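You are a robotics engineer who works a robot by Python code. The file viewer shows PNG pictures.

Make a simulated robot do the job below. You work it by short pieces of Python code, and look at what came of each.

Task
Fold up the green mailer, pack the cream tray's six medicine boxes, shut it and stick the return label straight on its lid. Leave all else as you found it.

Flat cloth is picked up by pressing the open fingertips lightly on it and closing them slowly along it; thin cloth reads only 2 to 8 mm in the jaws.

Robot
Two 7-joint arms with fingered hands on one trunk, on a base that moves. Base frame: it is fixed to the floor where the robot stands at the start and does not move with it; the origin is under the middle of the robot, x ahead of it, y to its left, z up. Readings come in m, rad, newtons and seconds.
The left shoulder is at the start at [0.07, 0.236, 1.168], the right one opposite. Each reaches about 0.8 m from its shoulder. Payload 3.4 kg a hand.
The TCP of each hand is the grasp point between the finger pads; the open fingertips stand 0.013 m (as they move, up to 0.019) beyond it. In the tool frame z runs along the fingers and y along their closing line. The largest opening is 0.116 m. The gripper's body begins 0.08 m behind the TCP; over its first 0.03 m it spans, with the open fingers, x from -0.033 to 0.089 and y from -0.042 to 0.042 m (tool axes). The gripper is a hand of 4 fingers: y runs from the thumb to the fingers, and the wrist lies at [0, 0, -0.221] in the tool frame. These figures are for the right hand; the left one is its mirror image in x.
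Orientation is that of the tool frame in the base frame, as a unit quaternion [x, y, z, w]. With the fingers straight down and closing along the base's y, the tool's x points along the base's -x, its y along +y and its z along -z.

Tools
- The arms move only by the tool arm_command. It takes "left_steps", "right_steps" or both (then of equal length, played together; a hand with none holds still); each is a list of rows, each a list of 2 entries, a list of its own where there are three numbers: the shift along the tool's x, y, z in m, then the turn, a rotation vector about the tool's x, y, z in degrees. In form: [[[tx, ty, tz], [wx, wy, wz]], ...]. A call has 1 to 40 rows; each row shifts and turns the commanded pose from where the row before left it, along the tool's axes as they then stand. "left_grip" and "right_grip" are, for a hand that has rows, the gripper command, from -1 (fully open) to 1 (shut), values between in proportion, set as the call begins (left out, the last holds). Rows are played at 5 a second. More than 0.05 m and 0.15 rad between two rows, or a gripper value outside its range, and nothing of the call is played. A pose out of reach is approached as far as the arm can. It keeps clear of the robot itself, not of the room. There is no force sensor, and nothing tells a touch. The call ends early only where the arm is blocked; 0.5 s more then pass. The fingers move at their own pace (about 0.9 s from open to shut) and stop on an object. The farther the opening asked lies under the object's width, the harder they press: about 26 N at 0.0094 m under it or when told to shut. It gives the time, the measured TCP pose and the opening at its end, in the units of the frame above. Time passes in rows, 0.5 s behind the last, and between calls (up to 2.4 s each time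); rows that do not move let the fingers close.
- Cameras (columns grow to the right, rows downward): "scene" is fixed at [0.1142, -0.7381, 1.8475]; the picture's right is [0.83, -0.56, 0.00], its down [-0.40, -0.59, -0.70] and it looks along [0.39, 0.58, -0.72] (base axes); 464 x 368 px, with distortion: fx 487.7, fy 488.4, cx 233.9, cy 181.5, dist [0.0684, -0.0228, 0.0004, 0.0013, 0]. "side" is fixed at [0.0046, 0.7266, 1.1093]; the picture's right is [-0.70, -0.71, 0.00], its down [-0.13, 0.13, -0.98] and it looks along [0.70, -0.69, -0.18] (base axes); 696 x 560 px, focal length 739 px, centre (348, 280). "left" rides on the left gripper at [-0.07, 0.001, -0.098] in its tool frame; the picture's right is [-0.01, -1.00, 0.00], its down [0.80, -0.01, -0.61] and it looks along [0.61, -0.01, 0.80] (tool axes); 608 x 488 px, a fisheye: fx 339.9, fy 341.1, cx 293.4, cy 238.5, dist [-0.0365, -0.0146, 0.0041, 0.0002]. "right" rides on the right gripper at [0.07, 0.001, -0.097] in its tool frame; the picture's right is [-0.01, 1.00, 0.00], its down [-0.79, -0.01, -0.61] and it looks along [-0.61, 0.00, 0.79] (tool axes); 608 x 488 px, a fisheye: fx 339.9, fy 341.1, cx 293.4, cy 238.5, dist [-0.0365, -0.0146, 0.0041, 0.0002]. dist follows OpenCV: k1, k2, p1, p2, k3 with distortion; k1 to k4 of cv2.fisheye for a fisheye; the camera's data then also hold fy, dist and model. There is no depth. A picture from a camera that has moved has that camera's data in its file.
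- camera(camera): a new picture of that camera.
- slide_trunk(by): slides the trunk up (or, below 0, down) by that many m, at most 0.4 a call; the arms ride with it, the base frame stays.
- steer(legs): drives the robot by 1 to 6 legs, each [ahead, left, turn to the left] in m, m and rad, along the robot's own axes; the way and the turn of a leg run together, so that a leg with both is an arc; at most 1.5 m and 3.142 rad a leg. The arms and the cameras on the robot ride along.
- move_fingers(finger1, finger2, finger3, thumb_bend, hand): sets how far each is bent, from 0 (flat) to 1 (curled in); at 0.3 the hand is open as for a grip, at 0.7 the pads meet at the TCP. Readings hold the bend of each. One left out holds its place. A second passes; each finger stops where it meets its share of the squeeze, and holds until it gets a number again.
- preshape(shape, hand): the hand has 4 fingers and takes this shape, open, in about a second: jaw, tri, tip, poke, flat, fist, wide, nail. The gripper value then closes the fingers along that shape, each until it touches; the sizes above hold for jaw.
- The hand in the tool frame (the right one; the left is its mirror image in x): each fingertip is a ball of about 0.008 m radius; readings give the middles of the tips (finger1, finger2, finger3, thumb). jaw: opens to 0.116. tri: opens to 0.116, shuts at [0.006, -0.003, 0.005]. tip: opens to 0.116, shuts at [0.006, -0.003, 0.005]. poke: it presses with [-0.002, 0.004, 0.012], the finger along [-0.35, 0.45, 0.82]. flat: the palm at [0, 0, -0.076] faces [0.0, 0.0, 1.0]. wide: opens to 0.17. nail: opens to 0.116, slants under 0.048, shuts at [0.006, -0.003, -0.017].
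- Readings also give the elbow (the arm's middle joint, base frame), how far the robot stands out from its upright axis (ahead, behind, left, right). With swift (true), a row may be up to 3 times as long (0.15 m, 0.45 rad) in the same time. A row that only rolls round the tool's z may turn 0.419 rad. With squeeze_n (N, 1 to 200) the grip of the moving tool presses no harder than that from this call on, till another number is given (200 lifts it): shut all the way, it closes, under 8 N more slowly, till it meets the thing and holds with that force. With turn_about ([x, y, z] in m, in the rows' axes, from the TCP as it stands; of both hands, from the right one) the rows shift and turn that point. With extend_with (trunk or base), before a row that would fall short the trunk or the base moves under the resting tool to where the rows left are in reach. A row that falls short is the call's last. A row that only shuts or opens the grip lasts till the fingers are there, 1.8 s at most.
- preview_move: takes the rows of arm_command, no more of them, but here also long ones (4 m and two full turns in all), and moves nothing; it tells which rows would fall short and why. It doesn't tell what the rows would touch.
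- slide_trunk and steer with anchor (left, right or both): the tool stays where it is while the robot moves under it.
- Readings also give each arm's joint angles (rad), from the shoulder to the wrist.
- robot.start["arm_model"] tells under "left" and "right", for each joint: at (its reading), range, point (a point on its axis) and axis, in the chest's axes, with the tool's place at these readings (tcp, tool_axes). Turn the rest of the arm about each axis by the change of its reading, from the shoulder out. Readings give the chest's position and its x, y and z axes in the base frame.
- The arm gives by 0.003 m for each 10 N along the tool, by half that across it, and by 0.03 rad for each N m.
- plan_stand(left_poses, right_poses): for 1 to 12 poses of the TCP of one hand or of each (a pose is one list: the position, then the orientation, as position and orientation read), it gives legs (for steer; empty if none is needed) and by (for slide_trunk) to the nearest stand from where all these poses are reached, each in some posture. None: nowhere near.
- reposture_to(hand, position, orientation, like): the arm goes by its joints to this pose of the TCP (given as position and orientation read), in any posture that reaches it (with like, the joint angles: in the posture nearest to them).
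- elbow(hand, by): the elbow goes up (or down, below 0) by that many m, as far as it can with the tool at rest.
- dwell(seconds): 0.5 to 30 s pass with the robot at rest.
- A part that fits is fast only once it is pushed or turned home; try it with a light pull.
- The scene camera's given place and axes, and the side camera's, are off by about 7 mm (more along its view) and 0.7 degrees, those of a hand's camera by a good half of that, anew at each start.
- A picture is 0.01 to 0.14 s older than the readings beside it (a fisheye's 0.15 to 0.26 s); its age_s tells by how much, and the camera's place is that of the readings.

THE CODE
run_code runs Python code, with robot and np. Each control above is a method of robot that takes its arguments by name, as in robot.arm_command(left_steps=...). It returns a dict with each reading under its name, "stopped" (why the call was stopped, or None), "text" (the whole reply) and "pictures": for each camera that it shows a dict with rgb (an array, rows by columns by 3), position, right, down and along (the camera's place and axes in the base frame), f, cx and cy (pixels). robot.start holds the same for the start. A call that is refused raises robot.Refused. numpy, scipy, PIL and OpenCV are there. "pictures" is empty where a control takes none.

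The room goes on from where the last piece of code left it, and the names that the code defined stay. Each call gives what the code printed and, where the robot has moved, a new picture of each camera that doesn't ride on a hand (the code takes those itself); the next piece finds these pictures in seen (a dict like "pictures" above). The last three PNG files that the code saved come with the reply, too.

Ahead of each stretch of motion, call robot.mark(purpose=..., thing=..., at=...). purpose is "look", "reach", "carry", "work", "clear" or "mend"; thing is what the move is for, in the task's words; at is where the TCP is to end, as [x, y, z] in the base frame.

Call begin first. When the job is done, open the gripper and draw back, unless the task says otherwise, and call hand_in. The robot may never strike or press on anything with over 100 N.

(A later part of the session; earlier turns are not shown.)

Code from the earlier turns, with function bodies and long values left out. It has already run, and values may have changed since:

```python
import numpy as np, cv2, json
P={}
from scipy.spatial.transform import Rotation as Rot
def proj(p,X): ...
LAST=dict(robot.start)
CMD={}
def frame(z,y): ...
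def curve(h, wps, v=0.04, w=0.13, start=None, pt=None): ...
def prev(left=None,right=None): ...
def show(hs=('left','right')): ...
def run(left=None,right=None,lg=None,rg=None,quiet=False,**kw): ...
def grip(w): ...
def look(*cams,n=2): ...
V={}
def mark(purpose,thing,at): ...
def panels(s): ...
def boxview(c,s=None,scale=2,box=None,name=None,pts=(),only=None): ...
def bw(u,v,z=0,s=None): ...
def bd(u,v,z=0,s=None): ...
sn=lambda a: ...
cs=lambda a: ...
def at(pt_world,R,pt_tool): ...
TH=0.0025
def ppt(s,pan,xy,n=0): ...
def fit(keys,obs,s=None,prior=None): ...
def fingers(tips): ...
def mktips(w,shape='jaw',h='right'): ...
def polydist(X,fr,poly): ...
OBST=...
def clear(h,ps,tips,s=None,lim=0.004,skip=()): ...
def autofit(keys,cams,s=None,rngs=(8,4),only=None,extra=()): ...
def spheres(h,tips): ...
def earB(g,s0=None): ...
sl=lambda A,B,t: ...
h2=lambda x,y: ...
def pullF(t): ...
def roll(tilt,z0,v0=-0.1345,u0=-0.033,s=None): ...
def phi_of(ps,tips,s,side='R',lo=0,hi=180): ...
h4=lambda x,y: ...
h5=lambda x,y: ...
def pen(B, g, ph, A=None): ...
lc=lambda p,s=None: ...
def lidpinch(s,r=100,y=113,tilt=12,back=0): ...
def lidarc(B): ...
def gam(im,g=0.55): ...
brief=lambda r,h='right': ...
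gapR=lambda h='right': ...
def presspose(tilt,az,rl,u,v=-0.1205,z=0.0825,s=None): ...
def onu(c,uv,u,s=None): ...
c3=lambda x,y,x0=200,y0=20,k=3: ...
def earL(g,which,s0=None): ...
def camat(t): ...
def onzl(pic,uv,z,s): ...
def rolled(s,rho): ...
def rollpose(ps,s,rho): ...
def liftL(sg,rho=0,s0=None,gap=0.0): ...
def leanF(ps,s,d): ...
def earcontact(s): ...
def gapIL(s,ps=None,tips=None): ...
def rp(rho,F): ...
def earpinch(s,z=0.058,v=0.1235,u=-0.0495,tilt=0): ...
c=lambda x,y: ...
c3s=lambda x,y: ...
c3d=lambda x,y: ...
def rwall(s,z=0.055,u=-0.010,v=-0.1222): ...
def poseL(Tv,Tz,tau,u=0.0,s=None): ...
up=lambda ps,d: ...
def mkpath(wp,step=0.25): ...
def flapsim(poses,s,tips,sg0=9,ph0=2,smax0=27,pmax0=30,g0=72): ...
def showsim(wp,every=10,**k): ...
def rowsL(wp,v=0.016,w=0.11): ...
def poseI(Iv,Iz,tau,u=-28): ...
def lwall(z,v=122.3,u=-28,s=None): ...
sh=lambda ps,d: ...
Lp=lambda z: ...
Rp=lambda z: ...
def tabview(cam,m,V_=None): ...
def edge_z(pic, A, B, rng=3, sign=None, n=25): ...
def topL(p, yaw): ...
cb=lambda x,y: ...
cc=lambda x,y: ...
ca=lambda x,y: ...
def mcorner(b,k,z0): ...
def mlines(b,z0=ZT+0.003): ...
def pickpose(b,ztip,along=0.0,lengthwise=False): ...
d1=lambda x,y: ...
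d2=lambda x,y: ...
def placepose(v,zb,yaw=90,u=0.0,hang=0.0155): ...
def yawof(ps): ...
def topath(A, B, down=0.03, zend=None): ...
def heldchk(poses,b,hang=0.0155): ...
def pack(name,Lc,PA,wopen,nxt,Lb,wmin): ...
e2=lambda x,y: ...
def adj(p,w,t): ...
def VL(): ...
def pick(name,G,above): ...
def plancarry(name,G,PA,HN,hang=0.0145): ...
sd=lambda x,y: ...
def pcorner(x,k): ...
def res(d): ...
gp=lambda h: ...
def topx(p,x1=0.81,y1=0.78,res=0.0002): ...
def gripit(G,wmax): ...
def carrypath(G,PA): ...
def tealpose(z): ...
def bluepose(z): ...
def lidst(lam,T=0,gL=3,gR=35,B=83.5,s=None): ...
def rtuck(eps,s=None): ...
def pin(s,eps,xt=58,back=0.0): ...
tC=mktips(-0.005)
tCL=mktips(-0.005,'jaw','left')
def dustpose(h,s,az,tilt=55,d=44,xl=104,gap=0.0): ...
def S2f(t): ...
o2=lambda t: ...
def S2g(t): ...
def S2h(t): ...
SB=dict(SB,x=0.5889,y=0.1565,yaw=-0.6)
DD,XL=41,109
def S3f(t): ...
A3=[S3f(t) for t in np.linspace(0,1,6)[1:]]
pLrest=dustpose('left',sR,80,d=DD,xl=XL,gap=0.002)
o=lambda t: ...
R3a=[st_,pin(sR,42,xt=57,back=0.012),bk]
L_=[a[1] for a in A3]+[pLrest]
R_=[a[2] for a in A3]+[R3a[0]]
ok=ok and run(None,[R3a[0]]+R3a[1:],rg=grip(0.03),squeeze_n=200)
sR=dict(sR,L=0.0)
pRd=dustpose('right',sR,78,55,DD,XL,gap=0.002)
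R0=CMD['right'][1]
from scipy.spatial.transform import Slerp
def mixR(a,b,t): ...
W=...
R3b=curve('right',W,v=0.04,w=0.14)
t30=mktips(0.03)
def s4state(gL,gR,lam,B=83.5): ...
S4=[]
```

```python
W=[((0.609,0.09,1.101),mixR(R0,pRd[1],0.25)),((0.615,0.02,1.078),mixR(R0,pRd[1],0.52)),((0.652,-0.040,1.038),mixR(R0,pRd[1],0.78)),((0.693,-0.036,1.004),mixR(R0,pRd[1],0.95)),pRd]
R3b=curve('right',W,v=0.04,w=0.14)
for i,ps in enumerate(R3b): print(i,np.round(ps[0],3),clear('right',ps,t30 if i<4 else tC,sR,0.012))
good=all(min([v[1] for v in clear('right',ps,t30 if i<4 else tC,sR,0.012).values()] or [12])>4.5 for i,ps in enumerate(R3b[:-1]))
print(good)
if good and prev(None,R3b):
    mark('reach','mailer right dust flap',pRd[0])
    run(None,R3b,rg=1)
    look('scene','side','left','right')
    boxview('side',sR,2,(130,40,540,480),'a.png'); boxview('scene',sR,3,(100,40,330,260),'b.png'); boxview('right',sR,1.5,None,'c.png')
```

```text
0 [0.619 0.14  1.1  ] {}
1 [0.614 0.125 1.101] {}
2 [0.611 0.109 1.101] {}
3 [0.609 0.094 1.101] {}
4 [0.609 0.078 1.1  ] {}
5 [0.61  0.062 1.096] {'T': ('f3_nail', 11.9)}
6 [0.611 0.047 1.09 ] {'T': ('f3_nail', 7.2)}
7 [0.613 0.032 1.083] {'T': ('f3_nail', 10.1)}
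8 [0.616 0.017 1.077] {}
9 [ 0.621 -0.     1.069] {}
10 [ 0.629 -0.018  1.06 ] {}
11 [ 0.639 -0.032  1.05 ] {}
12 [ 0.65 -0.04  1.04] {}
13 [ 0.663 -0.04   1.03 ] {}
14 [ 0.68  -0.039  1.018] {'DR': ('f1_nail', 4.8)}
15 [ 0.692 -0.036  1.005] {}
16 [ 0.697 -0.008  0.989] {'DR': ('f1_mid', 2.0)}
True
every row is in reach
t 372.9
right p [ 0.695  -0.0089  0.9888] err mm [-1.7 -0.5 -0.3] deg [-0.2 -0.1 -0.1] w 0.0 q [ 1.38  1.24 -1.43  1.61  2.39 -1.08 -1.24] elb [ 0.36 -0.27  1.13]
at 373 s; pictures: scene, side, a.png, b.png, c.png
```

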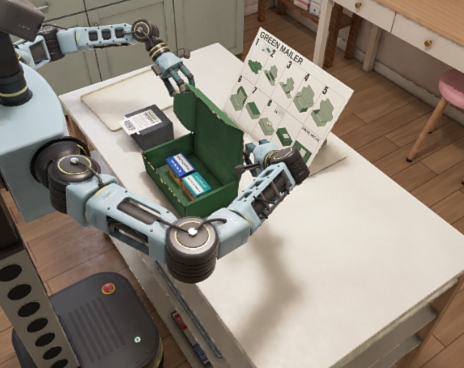

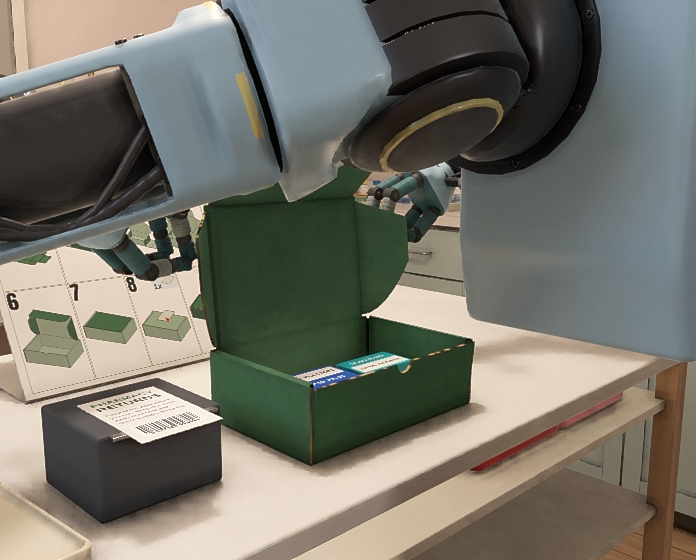

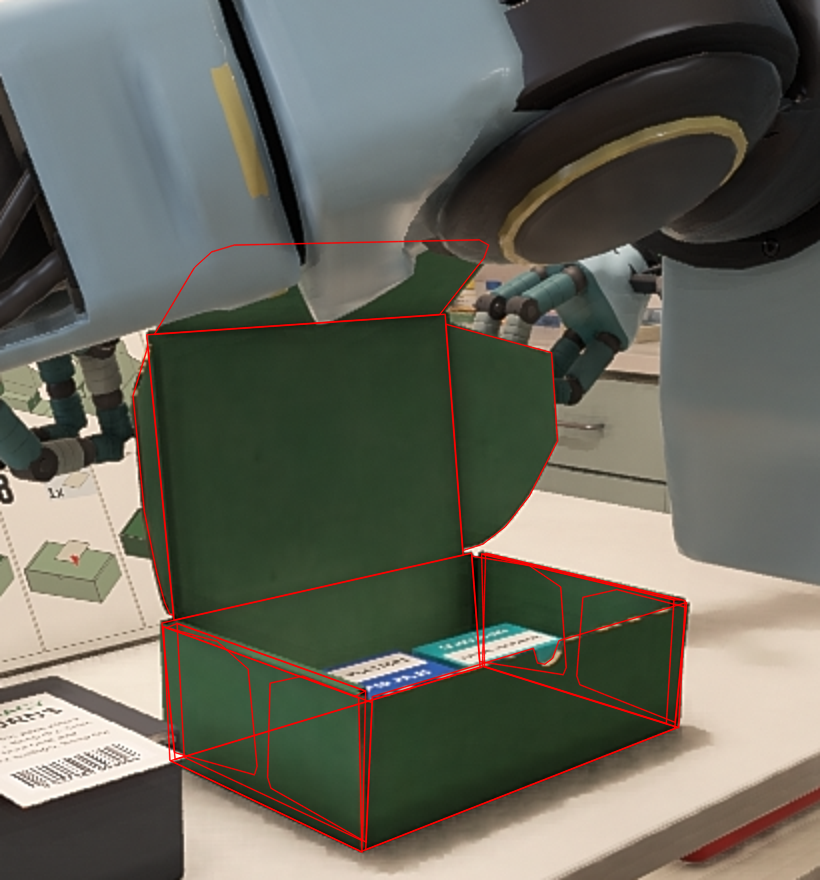

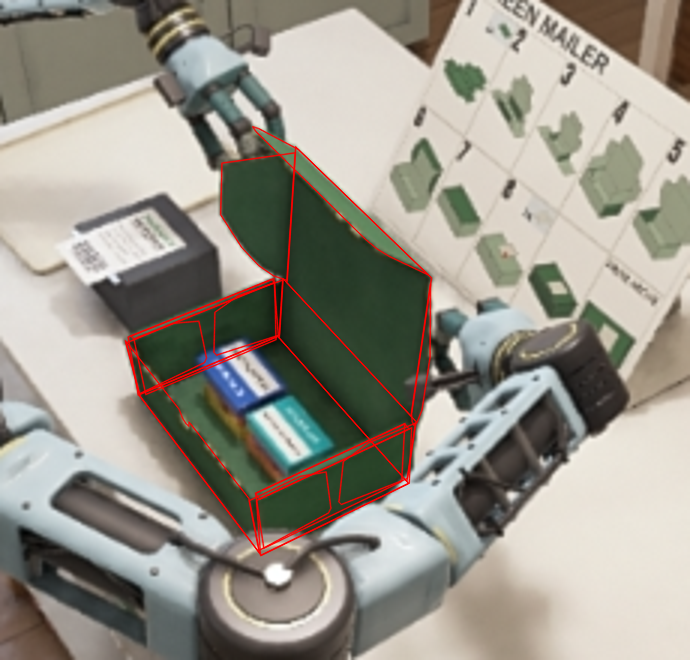

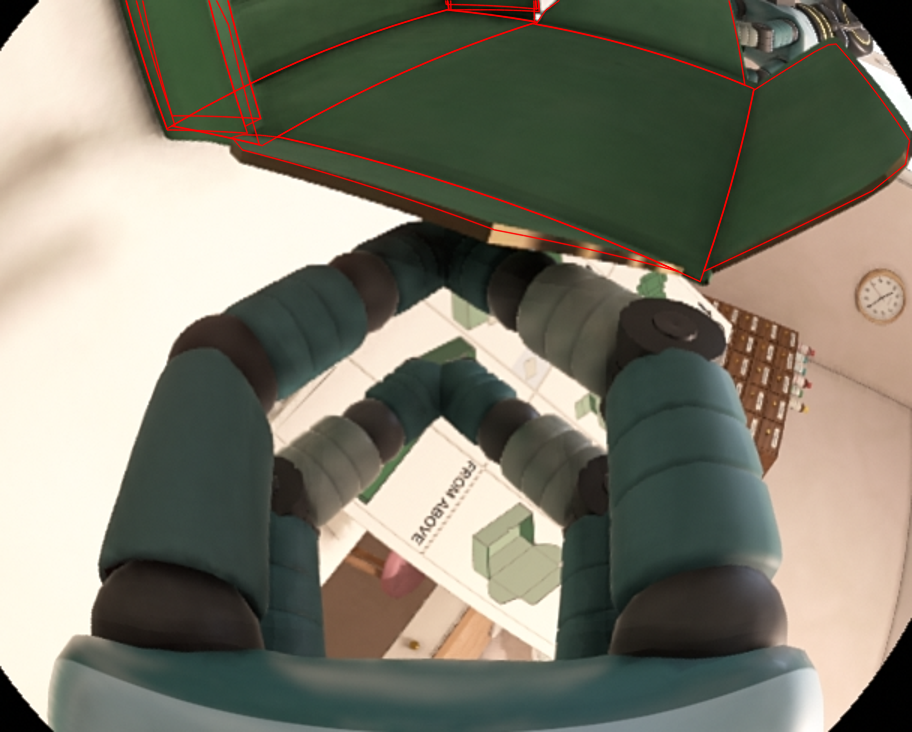

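```python
def s4(gL,gR,lam,az,B=83.5,s0=None,g=None):
    s=lidst(lam,53,gL,gR,B,s0 or SB); g=-0.004*min(1,(gR-33)/40) if g is None else g
    return s,dustpose('left',s,az,55,DD,XL,gap=g),dustpose('right',s,az,55,DD,XL,gap=g)
K=[(54,38,96.5,78),(62,46,96.5,78),(71,55,96,78),(80,65,95,77),(86,75,93.5,76),(91,85,91,75),(94,92,87,74),(95,95,82,74),(95,95,77,74)]
S4=[s4(*k) for k in K]
for s,l,r in S4: print(np.round(l[0],4),np.round(r[0],4),clear('left',l,tCL,s,0.008),clear('right',r,tC,s,0.008))
L_=[a[1] for a in S4]; R_=[a[2] for a in S4]
if prev(L_,R_):
    mark('work','mailer dust flaps',R_[-1][0])
    run(L_,R_)
    look('scene','side','left','right')
    s=S4[-1][0]
    boxview('side',s,2,(130,40,540,480),'a.png'); boxview('scene',s,3,(100,40,330,260),'b.png'); boxview('right',s,1.5,None,'c.png')
```

```text
[0.6851 0.3117 0.9908] [ 0.6906 -0.0053  0.9898] {'DL': ('f3_nail', -0.5)} {'DR': ('f1_tip', -0.5)}
[0.6806 0.3078 0.9913] [ 0.6855 -0.0026  0.9904] {'DL': ('f3_nail', -1.3)} {'DR': ('f1_nail', -1.3)}
[0.6751 0.3025 0.9917] [0.6794 0.0011 0.9909] {'DL': ('f3_nail', -2.2)} {'DR': ('f1_nail', -2.2)}
[0.6689 0.2939 0.9916] [0.6712 0.0082 0.9911] {'DL': ('f3_tip', -3.2)} {'DR': ('f1_tip', -3.2)}
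[0.6643 0.2894 0.9909] [0.6642 0.0147 0.9907] {'L': ('th_nail', 6.4), 'DL': ('f3_tip', -4.0)} {'DR': ('f1_tip', -4.0)}
[0.6585 0.2862 0.9893] [0.6567 0.0211 0.9893] {'L': ('th_nail', 4.3), 'DL': ('f3_tip', -4.0)} {'L': ('f2_nail', 7.4), 'DR': ('f1_tip', -4.0)}
[0.6504 0.2845 0.9863] [0.6479 0.0258 0.9863] {'L': ('th_nail', 3.1), 'DL': ('f3_tip', -4.0)} {'L': ('f2_nail', 4.3), 'DR': ('f1_tip', -4.0)}
[0.6412 0.2839 0.9818] [0.6385 0.028  0.9818] {'L': ('th_nail', 2.4), 'DL': ('f3_tip', -4.0)} {'L': ('f2_nail', 2.4), 'DR': ('f1_tip', -4.0)}
[0.6325 0.2841 0.9765] [0.6298 0.0281 0.9765] {'L': ('th_nail', 2.3), 'DL': ('f3_tip', -4.0)} {'L': ('f2_nail', 2.3), 'DR': ('f1_tip', -4.0)}
every row is in reach
t 375.9
left p [0.6333 0.2841 0.9753] err mm [ 0.8  0.  -1.2] deg [-0.   0.   0.1] w 0.0 q [ 0.95  1.08 -1.03  2.1  -1.41  0.81 -0.52] elb [0.38 0.68 1.07]
right p [0.6298 0.028  0.9761] err mm [ 0.  -0.1 -0.4] deg [-0.1  0.  -0.1] w 0.0 q [ 1.32  1.44 -1.44  2.02  2.29 -0.83 -1.07] elb [ 0.31 -0.28  1.13]
at 376 s; pictures: scene, side, a.png, b.png, c.png
```

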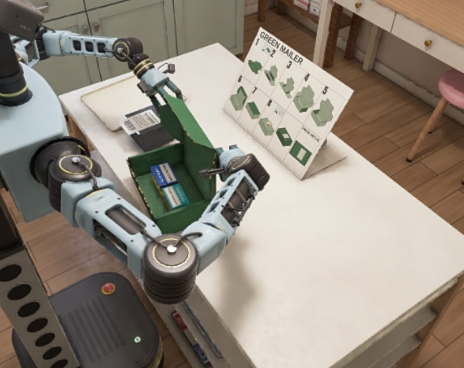

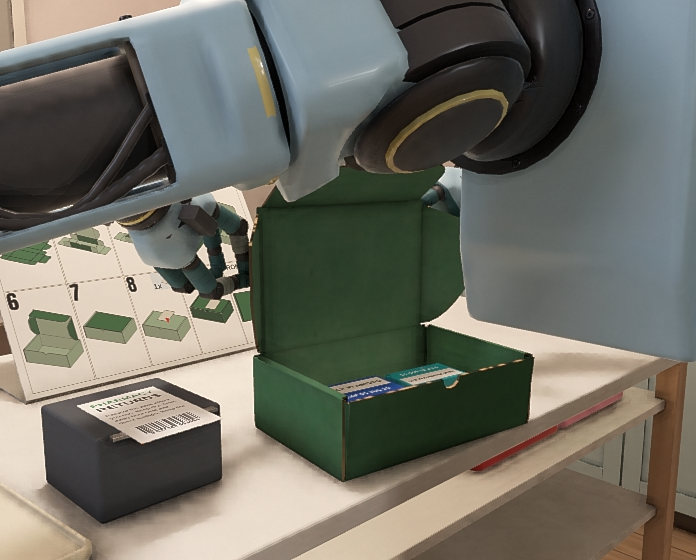

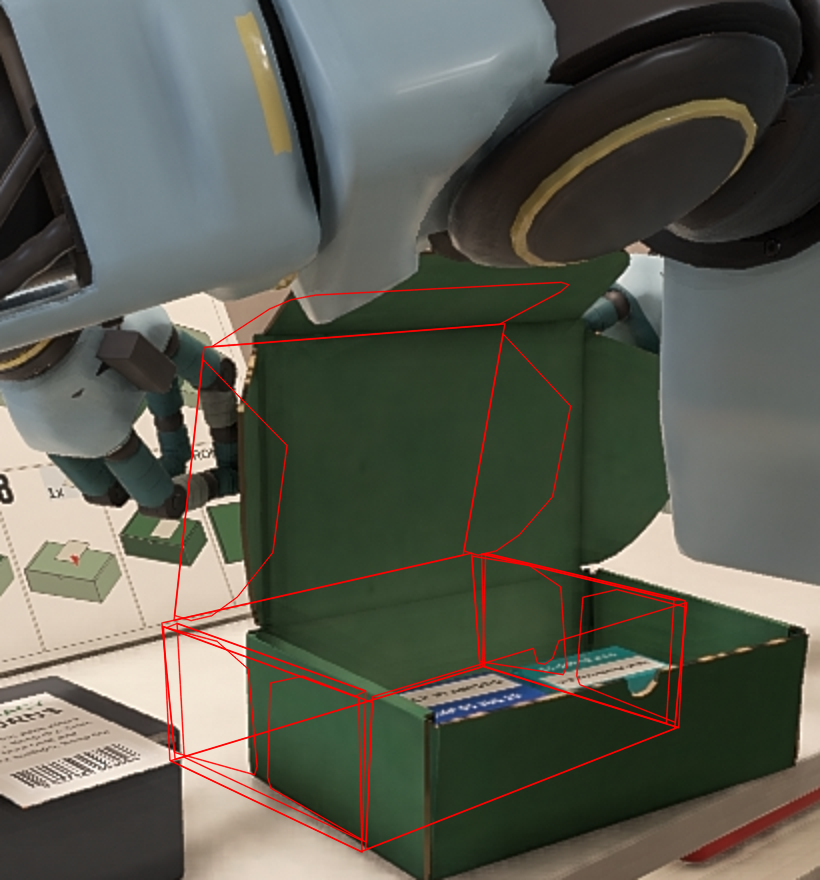

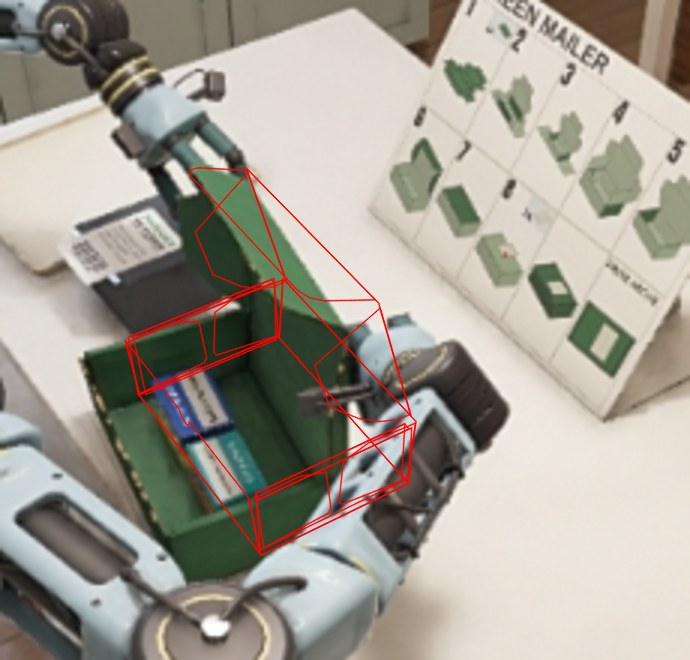

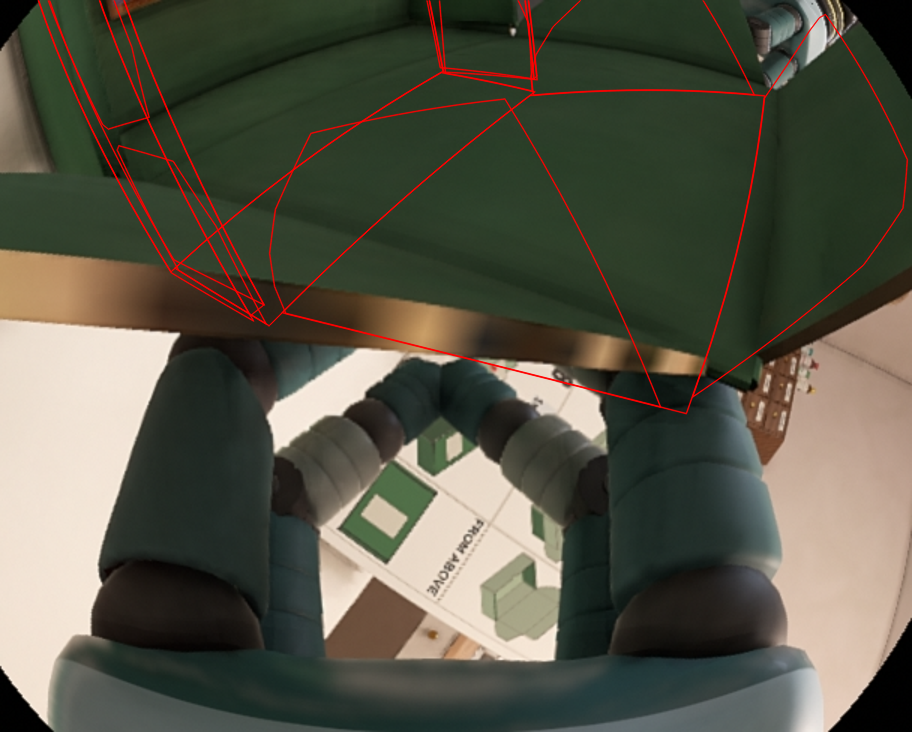

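```python
s=lidst(96.5,53,50,33,83.5,dict(SB,x=0.51,y=0.156,yaw=-8))
obs=[('side','base',(-81.3,125),h2(428,880,130,40) if False else np.array([345.,479.])),
     ('side','base',(81.3,125),np.array([255.5,428.])),
     ('side','base',(-81.3,-125),np.array([528.,421.])),
     ('side','F',(79,-122),np.array([344.,399.])),
     ('side','F',(79,122),np.array([532.5,355.])),
     ('side','L',(159.5,114),np.array([259.,207.5])),
     ('side','L',(159.5,-114),np.array([421.,199.5]))]
s=fit(['x','y','yaw','L'],obs,s)
s=autofit(['x','y','yaw','L','T','DL','DR'],['side','scene'],s,rngs=(8,5,3))
SX=s
boxview('side',s,2,(170,80,580,520),'a.png'); boxview('scene',s,3,(80,40,310,260),'b.png'); boxview('left',s,1.5,None,'c.png')
print([np.round(bw(u,v,0,s),4) for u,v in ((-0.0813,0.125),(-0.0813,-0.125),(0.0813,0.125),(0.0813,-0.125))])
print(clear('left',CMD['left'],tCL,s,0.02),clear('right',CMD['right'],tC,s,0.02))
```

```text
{'x': 0.5252, 'y': 0.1442, 'yaw': -8.9, 'L': 5.9} res [-1.2  0.6  3.1 -2.8 -1.3  0.5  6.2  0.3 -0.3  0.1 -0.5  0.8  0.3 -0.3]
['side', 'scene'] 316 {'x': 0.5227, 'y': 0.1481, 'yaw': -8.5, 'L': 5.3, 'T': 53.1, 'DL': 55.0, 'DR': 40.8}
[array([0.4606, 0.2838, 0.798 ]), array([0.4238, 0.0365, 0.798 ]), array([0.6215, 0.2598, 0.798 ]), array([0.5847, 0.0125, 0.798 ])]
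{'L': ('f3_nail', 16.8), 'DL': ('f3_nail', -1.9)} {'L': ('f1_prox', -3.1), 'DR': ('f1_prox', -3.1), 'T': ('f1_prox', 2.0)}
at 376 s; pictures: a.png, b.png, c.png
```

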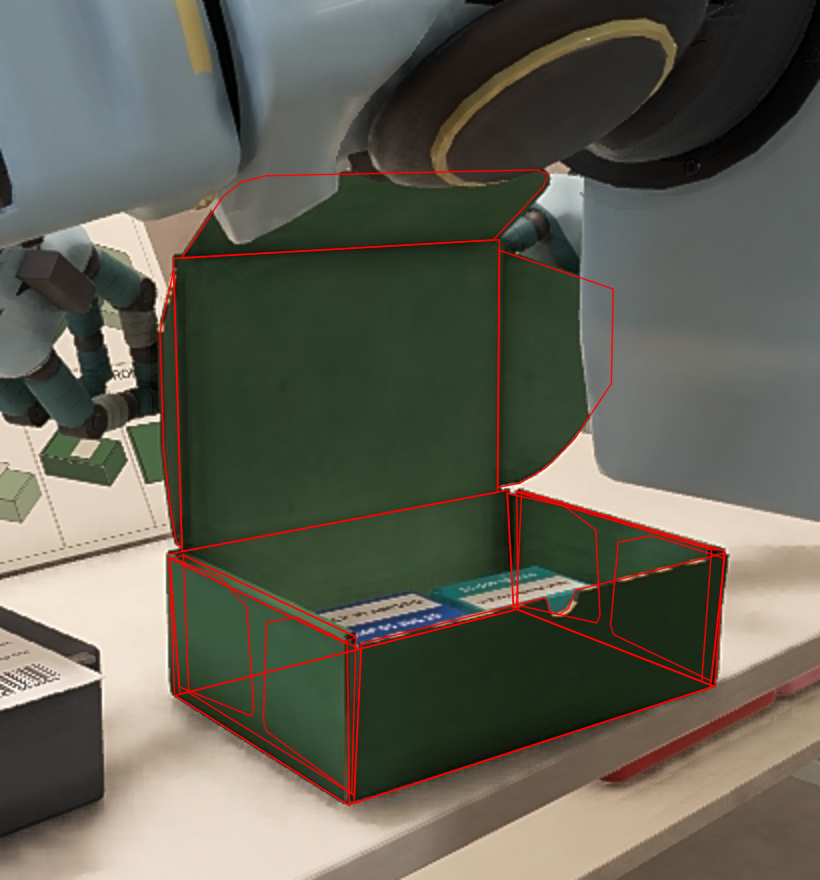

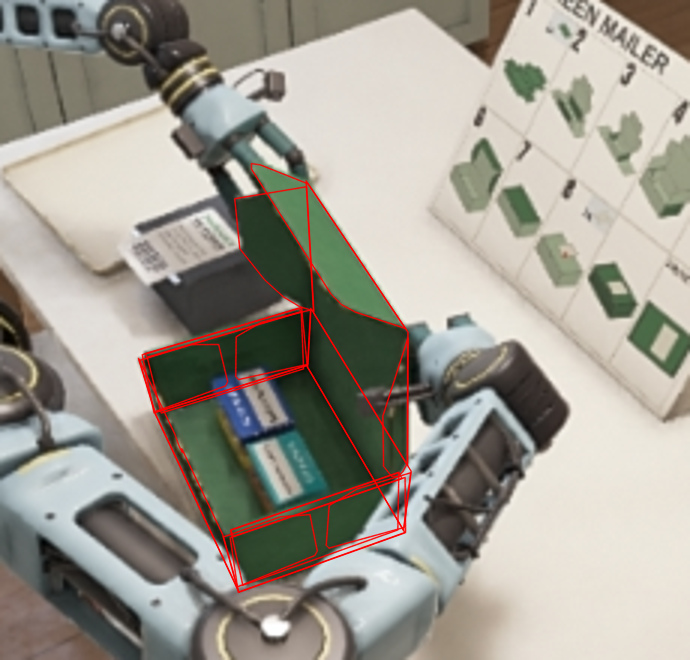

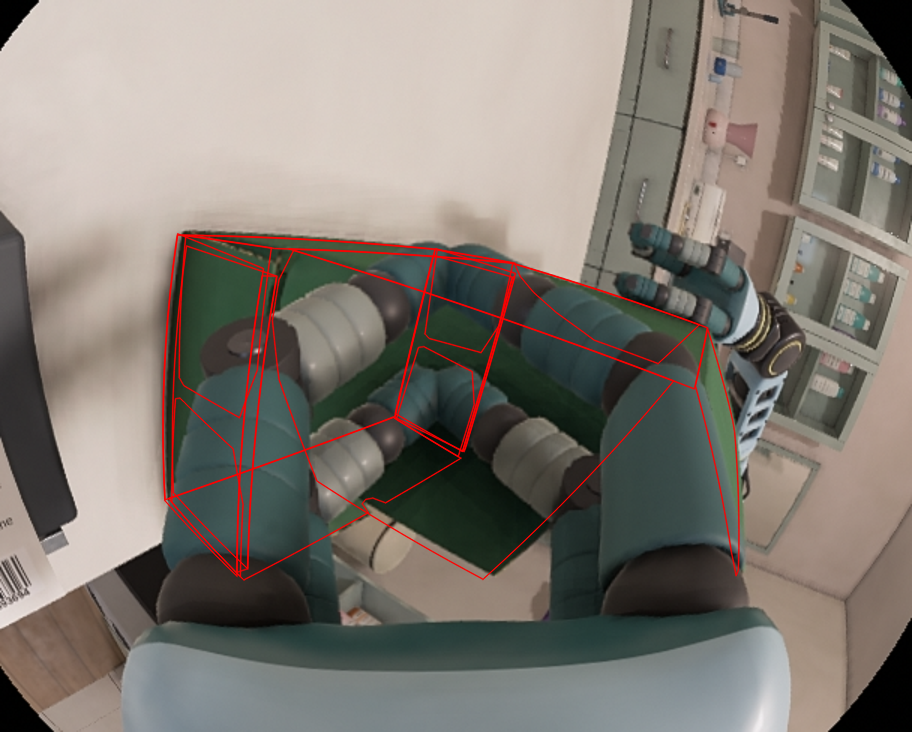

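```python
for w in (0,0.02,0.04,0.06,0.08,0.1,0.116):
    b,k,e=fingers(mktips(w))[0]; dd=(e-k)/np.linalg.norm(e-k); print(w,np.round(b*1000),np.round(k*1000),np.round(e*1000),'curl',round(np.degrees(np.arctan2(-dd[1],dd[2])),1))
print(OBST)
import linecache
ks=[k for k in linecache.cache if not k.startswith('/')]; print(len(ks),ks[-3:])
```

```text
0 [ 19.  28. -82.] [ 19.  36. -33.] [19.  8.  5.] curl 35.9
0.02 [ 19.  28. -82.] [ 19.  43. -35.] [19. 18.  5.] curl 32.1
0.04 [ 19.  28. -82.] [ 19.  49. -37.] [19. 28.  5.] curl 26.4
0.06 [ 19.  28. -82.] [ 19.  53. -39.] [19. 38.  5.] curl 19.0
0.08 [ 19.  28. -82.] [ 19.  56. -41.] [19. 48.  5.] curl 10.0
0.1 [ 19.  28. -82.] [ 19.  57. -42.] [19. 58.  5.] curl -1.0
0.116 [ 19.  28. -82.] [ 19.  55. -41.] [19. 66.  5.] curl -13.0
{'table': ([0.432, -0.482, 0.755], [1.11, 0.8, 0.798]), 'disp': ([0.535, 0.355, 0.798], [0.645, 0.485, 0.875]), 'card': ([0.865, -0.012, 0.798], [1.06, 0.42, 1.08])}
209 ['code206', 'code207', 'code208']
at 376 s; pictures: none, as the robot has not moved
```

```python
WO=0.09
tO={'right':mktips(WO),'left':mktips(WO,h='left')}
def sideR(h,az,tilt,s):
    m=1 if h=='right' else -1
    dd=bd(cs(az),m*sn(az),0,s); z=dd*sn(tilt)-np.array([0,0,cs(tilt)]); y=bd(sn(az),-m*cs(az),0,s)
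    return frame(z,y)
def padpose(h,s,az,tilt=55,d=50,xl=115,gap=0.0):
    pan='DL' if h=='left' else 'DR'; R=sideR(h,az,tilt,s); tp=tO[h][0]
    return at(ppt(s,pan,(d,-xl if h=='left' else xl),-(8+TH*500+gap*1000)),R,tp)
print(TH, np.round(sideR('right',85,55,SX),2), np.round(sideR('left',85,55,SX),2))
S0=dict(SX,L=2.6,DL=49.5,DR=33)
pR=padpose('right',S0,88,gap=0.004); pL=padpose('left',S0,85,gap=0.004)
print(pR[0],clear('right',pR,tO['right'],S0,0.02),pL[0],clear('left',pL,tO['left'],S0,0.02))
for g in (33,45,60,75,95):
    s=dict(S0,DR=g,DL=g)
    for h in ('right','left'):
        ps=padpose(h,s,88-10*(g-33)/62); C,Rr,N=spheres(h,tO[h]); polys,FR=panels(s); pan='DL' if h=='left' else 'DR'
        d=polydist(ps[0]+C@ps[1].T,FR[pan],polys[pan])-Rr; o={}
        for n,x in zip(N,d): o[n]=min(o.get(n,1),x)
        print(g,h,[(k,round(v*1000,1)) for k,v in sorted(o.items(),key=lambda a:a[1])[:5]])
print(CMD['left'][0],CMD['right'][0])
```

```text
0.0025 [[ 0.13  0.97  0.19]
 [ 0.56 -0.23  0.8 ]
 [ 0.82  0.   -0.57]] [[ 0.03  1.   -0.05]
 [ 0.57 -0.06 -0.82]
 [-0.82 -0.   -0.57]]
[ 0.5248 -0.0304  0.9799] {'DR': ('f1_tip', 4.0)} [0.5616 0.3111 0.9808] {'DL': ('f1_tip', 4.0)}
33 right [('f1_tip', np.float64(-0.0)), ('f1_dist', np.float64(2.7)), ('f1_nail', np.float64(9.2)), ('f1_mid', np.float64(10.9)), ('f2_tip', np.float64(13.0))]
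33 left [('f1_tip', np.float64(-0.0)), ('f1_dist', np.float64(2.7)), ('f1_nail', np.float64(9.2)), ('f1_mid', np.float64(10.9)), ('f2_tip', np.float64(13.0))]
45 right [('f1_tip', np.float64(0.0)), ('f1_dist', np.float64(3.5)), ('f1_nail', np.float64(7.5)), ('f1_mid', np.float64(13.9)), ('f2_tip', np.float64(15.8))]
45 left [('f1_tip', np.float64(-0.0)), ('f1_dist', np.float64(3.5)), ('f1_nail', np.float64(7.5)), ('f1_mid', np.float64(13.9)), ('f2_tip', np.float64(15.8))]
60 right [('f1_tip', np.float64(-0.0)), ('f1_dist', np.float64(4.3)), ('f1_nail', np.float64(5.3)), ('f1_mid', np.float64(17.0)), ('f2_tip', np.float64(18.6))]
60 left [('f1_tip', np.float64(0.0)), ('f1_dist', np.float64(4.3)), ('f1_nail', np.float64(5.3)), ('f1_mid', np.float64(17.0)), ('f2_tip', np.float64(18.6))]
75 right [('f1_tip', np.float64(0.0)), ('f1_nail', np.float64(3.2)), ('f1_dist', np.float64(4.8)), ('f1_mid', np.float64(19.3)), ('f2_tip', np.float64(20.5))]
75 left [('f1_tip', np.float64(-0.0)), ('f1_nail', np.float64(3.2)), ('f1_dist', np.float64(4.8)), ('f1_mid', np.float64(19.3)), ('f2_tip', np.float64(20.5))]
95 right [('f1_tip', np.float64(-0.0)), ('f1_nail', np.float64(0.7)), ('f1_dist', np.float64(5.2)), ('f1_mid', np.float64(20.7)), ('f2_tip', np.float64(21.4))]
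95 left [('f1_tip', np.float64(0.0)), ('f1_nail', np.float64(0.7)), ('f1_dist', np.float64(5.2)), ('f1_mid', np.float64(20.7)), ('f2_tip', np.float64(21.4))]
[0.6325 0.2841 0.9765] [0.6298 0.0281 0.9765]
at 376 s; pictures: none, as the robot has not moved
```

```python
def wchk(h,poses,w0,w1,s,lim=0.01,rate=0.026,lead=1.5,verbose=True):
    m=1.0
    for i,ps in enumerate(poses):
        w=min(w1,w0+rate*(i+1+lead)) if w1>=w0 else max(w1,w0-rate*(i+1))
        o=clear(h,ps,mktips(w,h=h),s[i] if isinstance(s,list) else s,lim)
        if o:
            m=min(m,min(v[1] for v in o.values())/1000)
            if verbose: print(h,i,np.round(ps[0],3),o)
    return m
r0=CMD['right']; l0=CMD['left']
r1=[(r0[0]+[0.005,-0.016,0.004],sl(r0[1],pR[1],0.03)),(r0[0]+[0.004,-0.050,0.015],sl(r0[1],pR[1],0.10))]
l1=[(l0[0]+[0.002,0.014,0.003],sl(l0[1],pL[1],0.03)),(l0[0]+[0.002,0.046,0.012],sl(l0[1],pL[1],0.10))]
wchk('right',r1,0,0,S0); wchk('left',l1,0,0,S0)
r2=curve('right',[((0.600,-0.078,1.005),sl(r0[1],pR[1],0.40)),((0.552,-0.072,1.003),sl(r0[1],pR[1],0.78)),(pR[0]+[0.006,-0.012,0.006],sl(r0[1],pR[1],0.97)),pR],v=0.04,w=0.145,start=r1[-1])
l2=curve('left',[((0.612,0.356,1.0),sl(l0[1],pL[1],0.40)),((0.578,0.346,0.997),sl(l0[1],pL[1],0.78)),(pL[0]+[0.004,0.010,0.005],sl(l0[1],pL[1],0.97)),pL],v=0.04,w=0.145,start=l1[-1])
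print(len(r2),len(l2)); wchk('right',r2,0,WO,S0,0.015); wchk('left',l2,0,WO,S0,0.015)
prev(l1+l2,r1+r2)
```

```text
right 0 [0.635 0.012 0.98 ] {'L': ('f1_prox', 1.9), 'DR': ('f1_prox', 1.9), 'T': ('f1_prox', 5.9)}
left 0 [0.634 0.298 0.979] {'DL': ('f3_tip', 2.7)}
10 12
right 9 [ 0.525 -0.03   0.98 ] {'DR': ('f1_tip', 4.0)}
left 0 [0.629 0.34  0.993] {'DL': ('f3_nail', 10.0)}
left 11 [0.562 0.311 0.981] {'DL': ('f1_tip', 4.0)}
every row is in reach
at 376 s; pictures: scene, side
```

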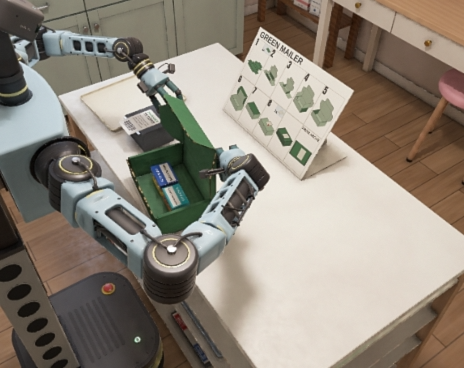

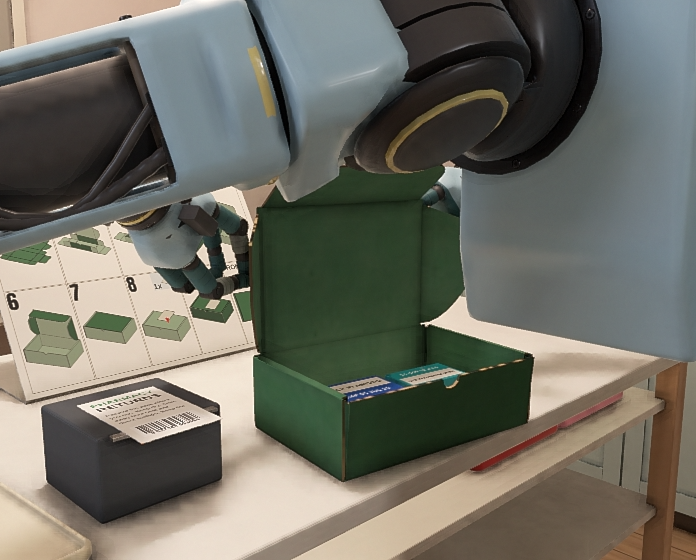

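```python
r1=[(r0[0]+[0.011,-0.012,0.003],sl(r0[1],pR[1],0.03)),(r0[0]+[0.006,-0.048,0.015],sl(r0[1],pR[1],0.10))]
pR=padpose('right',S0,88,gap=0.009); pL=padpose('left',S0,85,gap=0.009)
r2=curve('right',[((0.600,-0.078,1.005),sl(r0[1],pR[1],0.40)),((0.556,-0.070,1.001),sl(r0[1],pR[1],0.78)),pR],v=0.04,w=0.145,start=r1[-1])
l2=curve('left',[((0.612,0.354,1.0),sl(l0[1],pL[1],0.40)),((0.580,0.344,0.995),sl(l0[1],pL[1],0.78)),pL],v=0.04,w=0.145,start=l1[-1])
m=min(wchk('right',r2,0,WO,S0,0.015),wchk('left',l2,0,WO,S0,0.015)); print(len(r2),len(l2),m)
if m>0.006:
    mark('mend','mailer dust flaps',pR[0])
    run(l1,r1,quiet=True) and run(l2,r2,lg=grip(WO),rg=grip(WO))
    look('scene','side','left','right')
    S0=autofit(['x','y','yaw','L','T','DL','DR'],['side','scene'],S0,rngs=(6,4,3))
    boxview('side',S0,2,(170,80,580,520),'a.png'); boxview('left',S0,1.5,None,'b.png'); boxview('right',S0,1.5,None,'c.png')
    for h in ('left','right'): print(np.round(np.array(LAST[h+'_fingertips'])*1000,1).tolist())
```

```text
right 9 [ 0.529 -0.034  0.98 ] {'DR': ('f1_tip', 9.0)}
left 0 [0.629 0.339 0.993] {'DL': ('f3_nail', 9.5)}
left 11 [0.565 0.314 0.981] {'DL': ('f1_tip', 9.0)}
10 12 0.009
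t 380.0
left p [0.5649 0.3144 0.979 ] err mm [-0.4  0.1 -1.6] deg [-0.1 -0.2  0.2] w 0.0917 q [ 0.75  1.16 -0.79  2.13 -1.09  1.08 -2.51] elb [0.35 0.7  1.07]
right p [ 0.5298 -0.0323  0.9816] err mm [1.3 1.4 2. ] deg [ 0.   0.2 -0.1] w 0.0889 q [ 1.29  1.83 -1.46  2.18  2.5  -1.04  0.18] elb [ 0.2  -0.28  1.16]
['side', 'scene'] 308 {'x': 0.5226, 'y': 0.1476, 'yaw': -8.9, 'L': 2.1, 'T': 53.4, 'DL': 46.8, 'DR': 31.8}
[[-19.9, 53.6, 4.7], [19.0, 52.7, 5.1], [18.7, -54.2, 5.0], [-19.4, -52.6, 4.2]]
[[18.8, 53.1, 4.9], [-18.9, 52.6, 4.5], [-19.0, -52.6, 4.6], [18.7, -52.7, 4.7]]
at 380 s; pictures: scene, side, a.png, b.png, c.png
```

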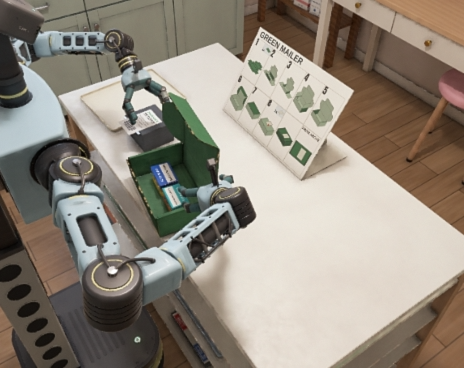

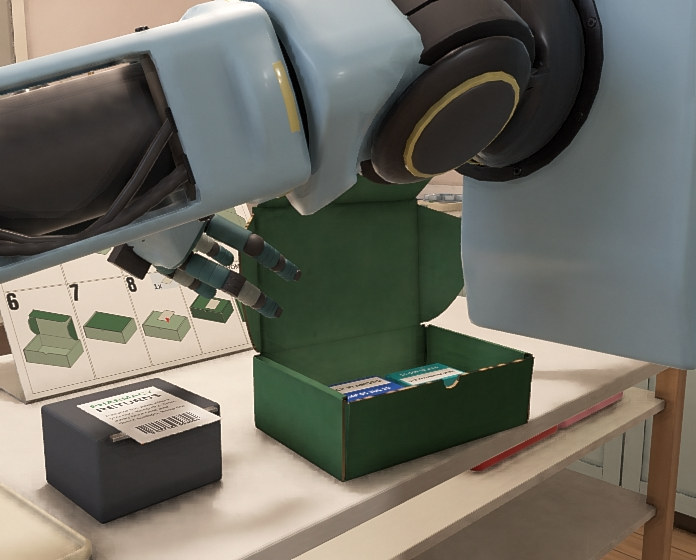

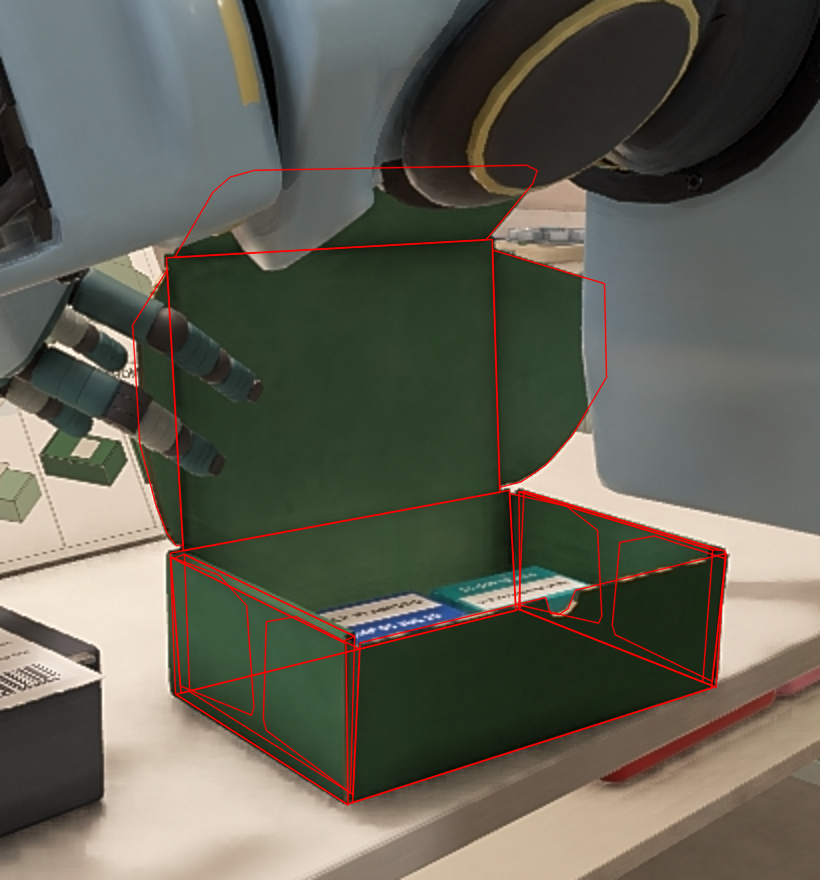

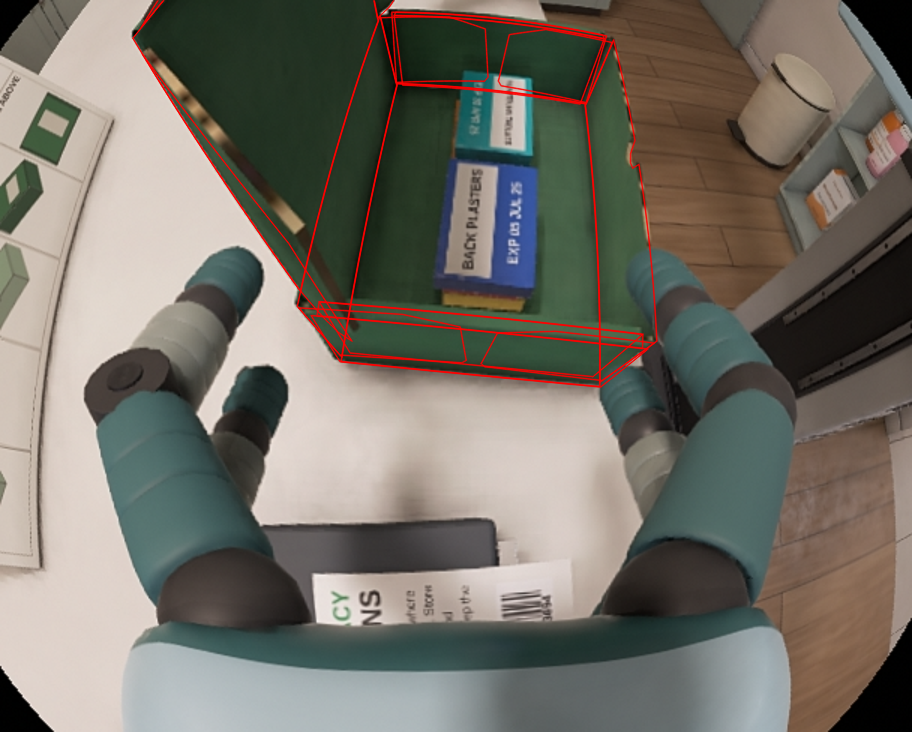

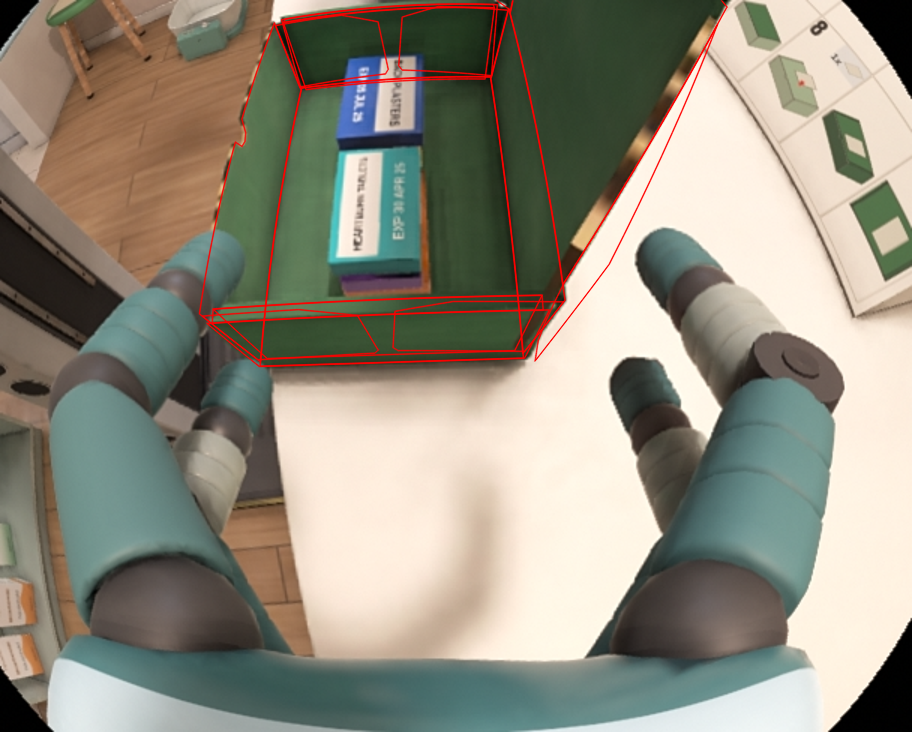

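```python
obs=[('right','DR',(70,-(-129)),np.array([577,245])/1.5),('right','DR',(70,70),np.array([516,340])/1.5)]
print(proj(V['right'],ppt(S0,'DR',(70,129)))*1.5, proj(V['right'],ppt(S0,'DR',(70,70)))*1.5)
for g in (33,36,39,42): print(g,np.round(proj(V['right'],ppt(dict(S0,DR=g),'DR',(70,129)))*1.5),np.round(proj(V['right'],ppt(dict(S0,DR=g),'DR',(70,70)))*1.5))
for g in (46,49,52,55): print(g,np.round(proj(V['left'],ppt(dict(S0,DL=g),'DL',(70,-129)))*1.5),np.round(proj(V['left'],ppt(dict(S0,DL=g),'DL',(70,-70)))*1.5))
s=dict(S0,DR=37.5,DL=50.5)
V['left']['rgb']=gam(P['left']['rgb']) if False else V['left']['rgb']
boxview('right',s,3,(300,0,540,280),'a.png',only=['L','DR','SR','AR','B']); boxview('left',s,3,(60,0,300,280),'b.png',only=['L','DL','SL','AL','B'])
```

```text
[[608.4581 263.583 ]] [[534.4039 360.1246]]
33 [[602. 259.]] [[530. 358.]]
36 [[585. 249.]] [[519. 351.]]
39 [[569. 238.]] [[509. 343.]]
42 [[553. 226.]] [[499. 336.]]
46 [[284. 246.]] [[349. 342.]]
49 [[298. 235.]] [[358. 335.]]
52 [[311. 223.]] [[366. 327.]]
55 [[324. 212.]] [[374. 318.]]
at 380 s; pictures: a.png, b.png
```

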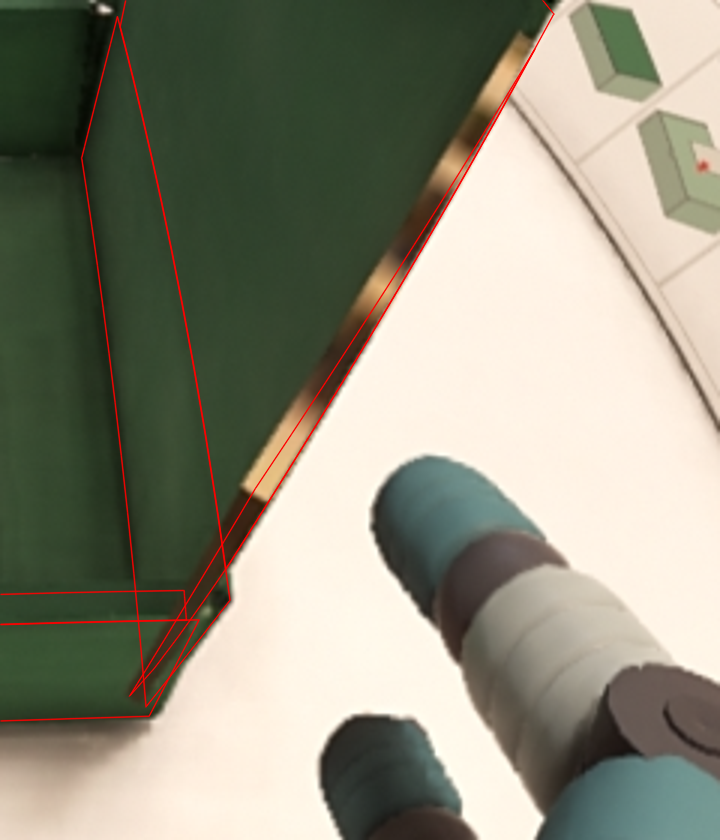

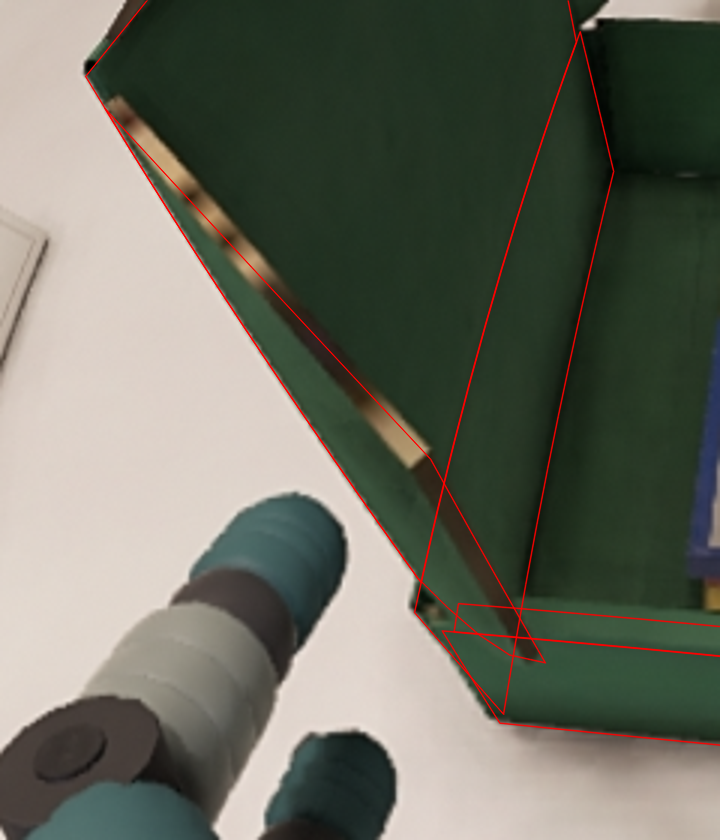

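```python
S0=dict(S0,DL=49.5,DR=38.0)
def s4(gL,gR,lam,azL,azR,s0,g,B=83.5,tilt=55):
    s=lidst(lam,53,gL,gR,B,s0)
    return s,padpose('left',s,azL,tilt,gap=g),padpose('right',s,azR,tilt,gap=g)
lam0=96.5-2.1
K=[(49.5,38,lam0,85,88,S0,0.001),(56,44,lam0,85,88,S0,-0.001),(63,51,lam0,84,87,S0,-0.0015),(70,59,lam0,83,86,S0,-0.002),(76,67,lam0,82,85,S0,-0.0025)]
S4=[s4(*k) for k in K]
for s,l,r in S4: print(np.round(l[0],4),np.round(r[0],4),clear('left',l,tO['left'],s,0.008),clear('right',r,tO['right'],s,0.008))
L_=[a[1] for a in S4]; R_=[a[2] for a in S4]
if prev(L_,R_):
    mark('work','mailer dust flaps',R_[-1][0])
    run(L_,R_)
    look('scene','side','left','right')
    s=S4[-1][0]
    boxview('side',s,2,(170,80,580,520),'a.png'); boxview('left',s,1.5,None,'b.png'); boxview('right',s,1.5,None,'c.png')
    for h in ('left','right'): print(np.round(np.array(LAST[h+'_fingertips'])*1000,1).tolist())
```

```text
[0.5615 0.3081 0.9811] [ 0.5184 -0.0267  0.9805] {'DL': ('f1_tip', 1.0)} {'DR': ('f1_tip', 1.0)}
[0.5552 0.3036 0.9815] [ 0.5131 -0.0218  0.9809] {'DL': ('f1_tip', -1.0)} {'DR': ('f1_tip', -1.0)}
[0.55   0.2982 0.9819] [ 0.5085 -0.0159  0.9813] {'DL': ('f1_tip', -1.5)} {'DR': ('f1_tip', -1.5)}
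[0.5454 0.2922 0.9821] [ 0.5043 -0.0087  0.9817] {'DL': ('f1_tip', -2.0)} {'DR': ('f1_tip', -2.0)}
[0.542  0.2864 0.9823] [ 0.501  -0.0009  0.982 ] {'DL': ('f1_tip', -2.5)} {'DR': ('f1_tip', -2.5)}
every row is in reach
t 381.6
left p [0.5414 0.2851 0.9814] err mm [-0.6 -1.3 -0.9] deg [ 0.  -0.1  0.1] w 0.0917 q [ 0.75  1.17 -0.84  2.26 -1.2   0.96 -2.36] elb [0.35 0.7  1.07]
right p [0.5015 0.0001 0.9826] err mm [0.5 1.  0.6] deg [-0.2 -0.1 -0.4] w 0.0885 q [ 1.35  1.94 -1.55  2.39  2.41 -0.9   0.28] elb [ 0.17 -0.28  1.17]
[[-18.6, 53.9, 5.1], [19.0, 52.7, 5.1], [18.7, -54.2, 5.0], [-19.4, -52.6, 4.2]]
[[20.4, 52.6, 4.3], [-18.9, 52.6, 4.5], [-19.0, -52.6, 4.6], [18.7, -52.7, 4.7]]
at 382 s; pictures: scene, side, a.png, b.png, c.png
```

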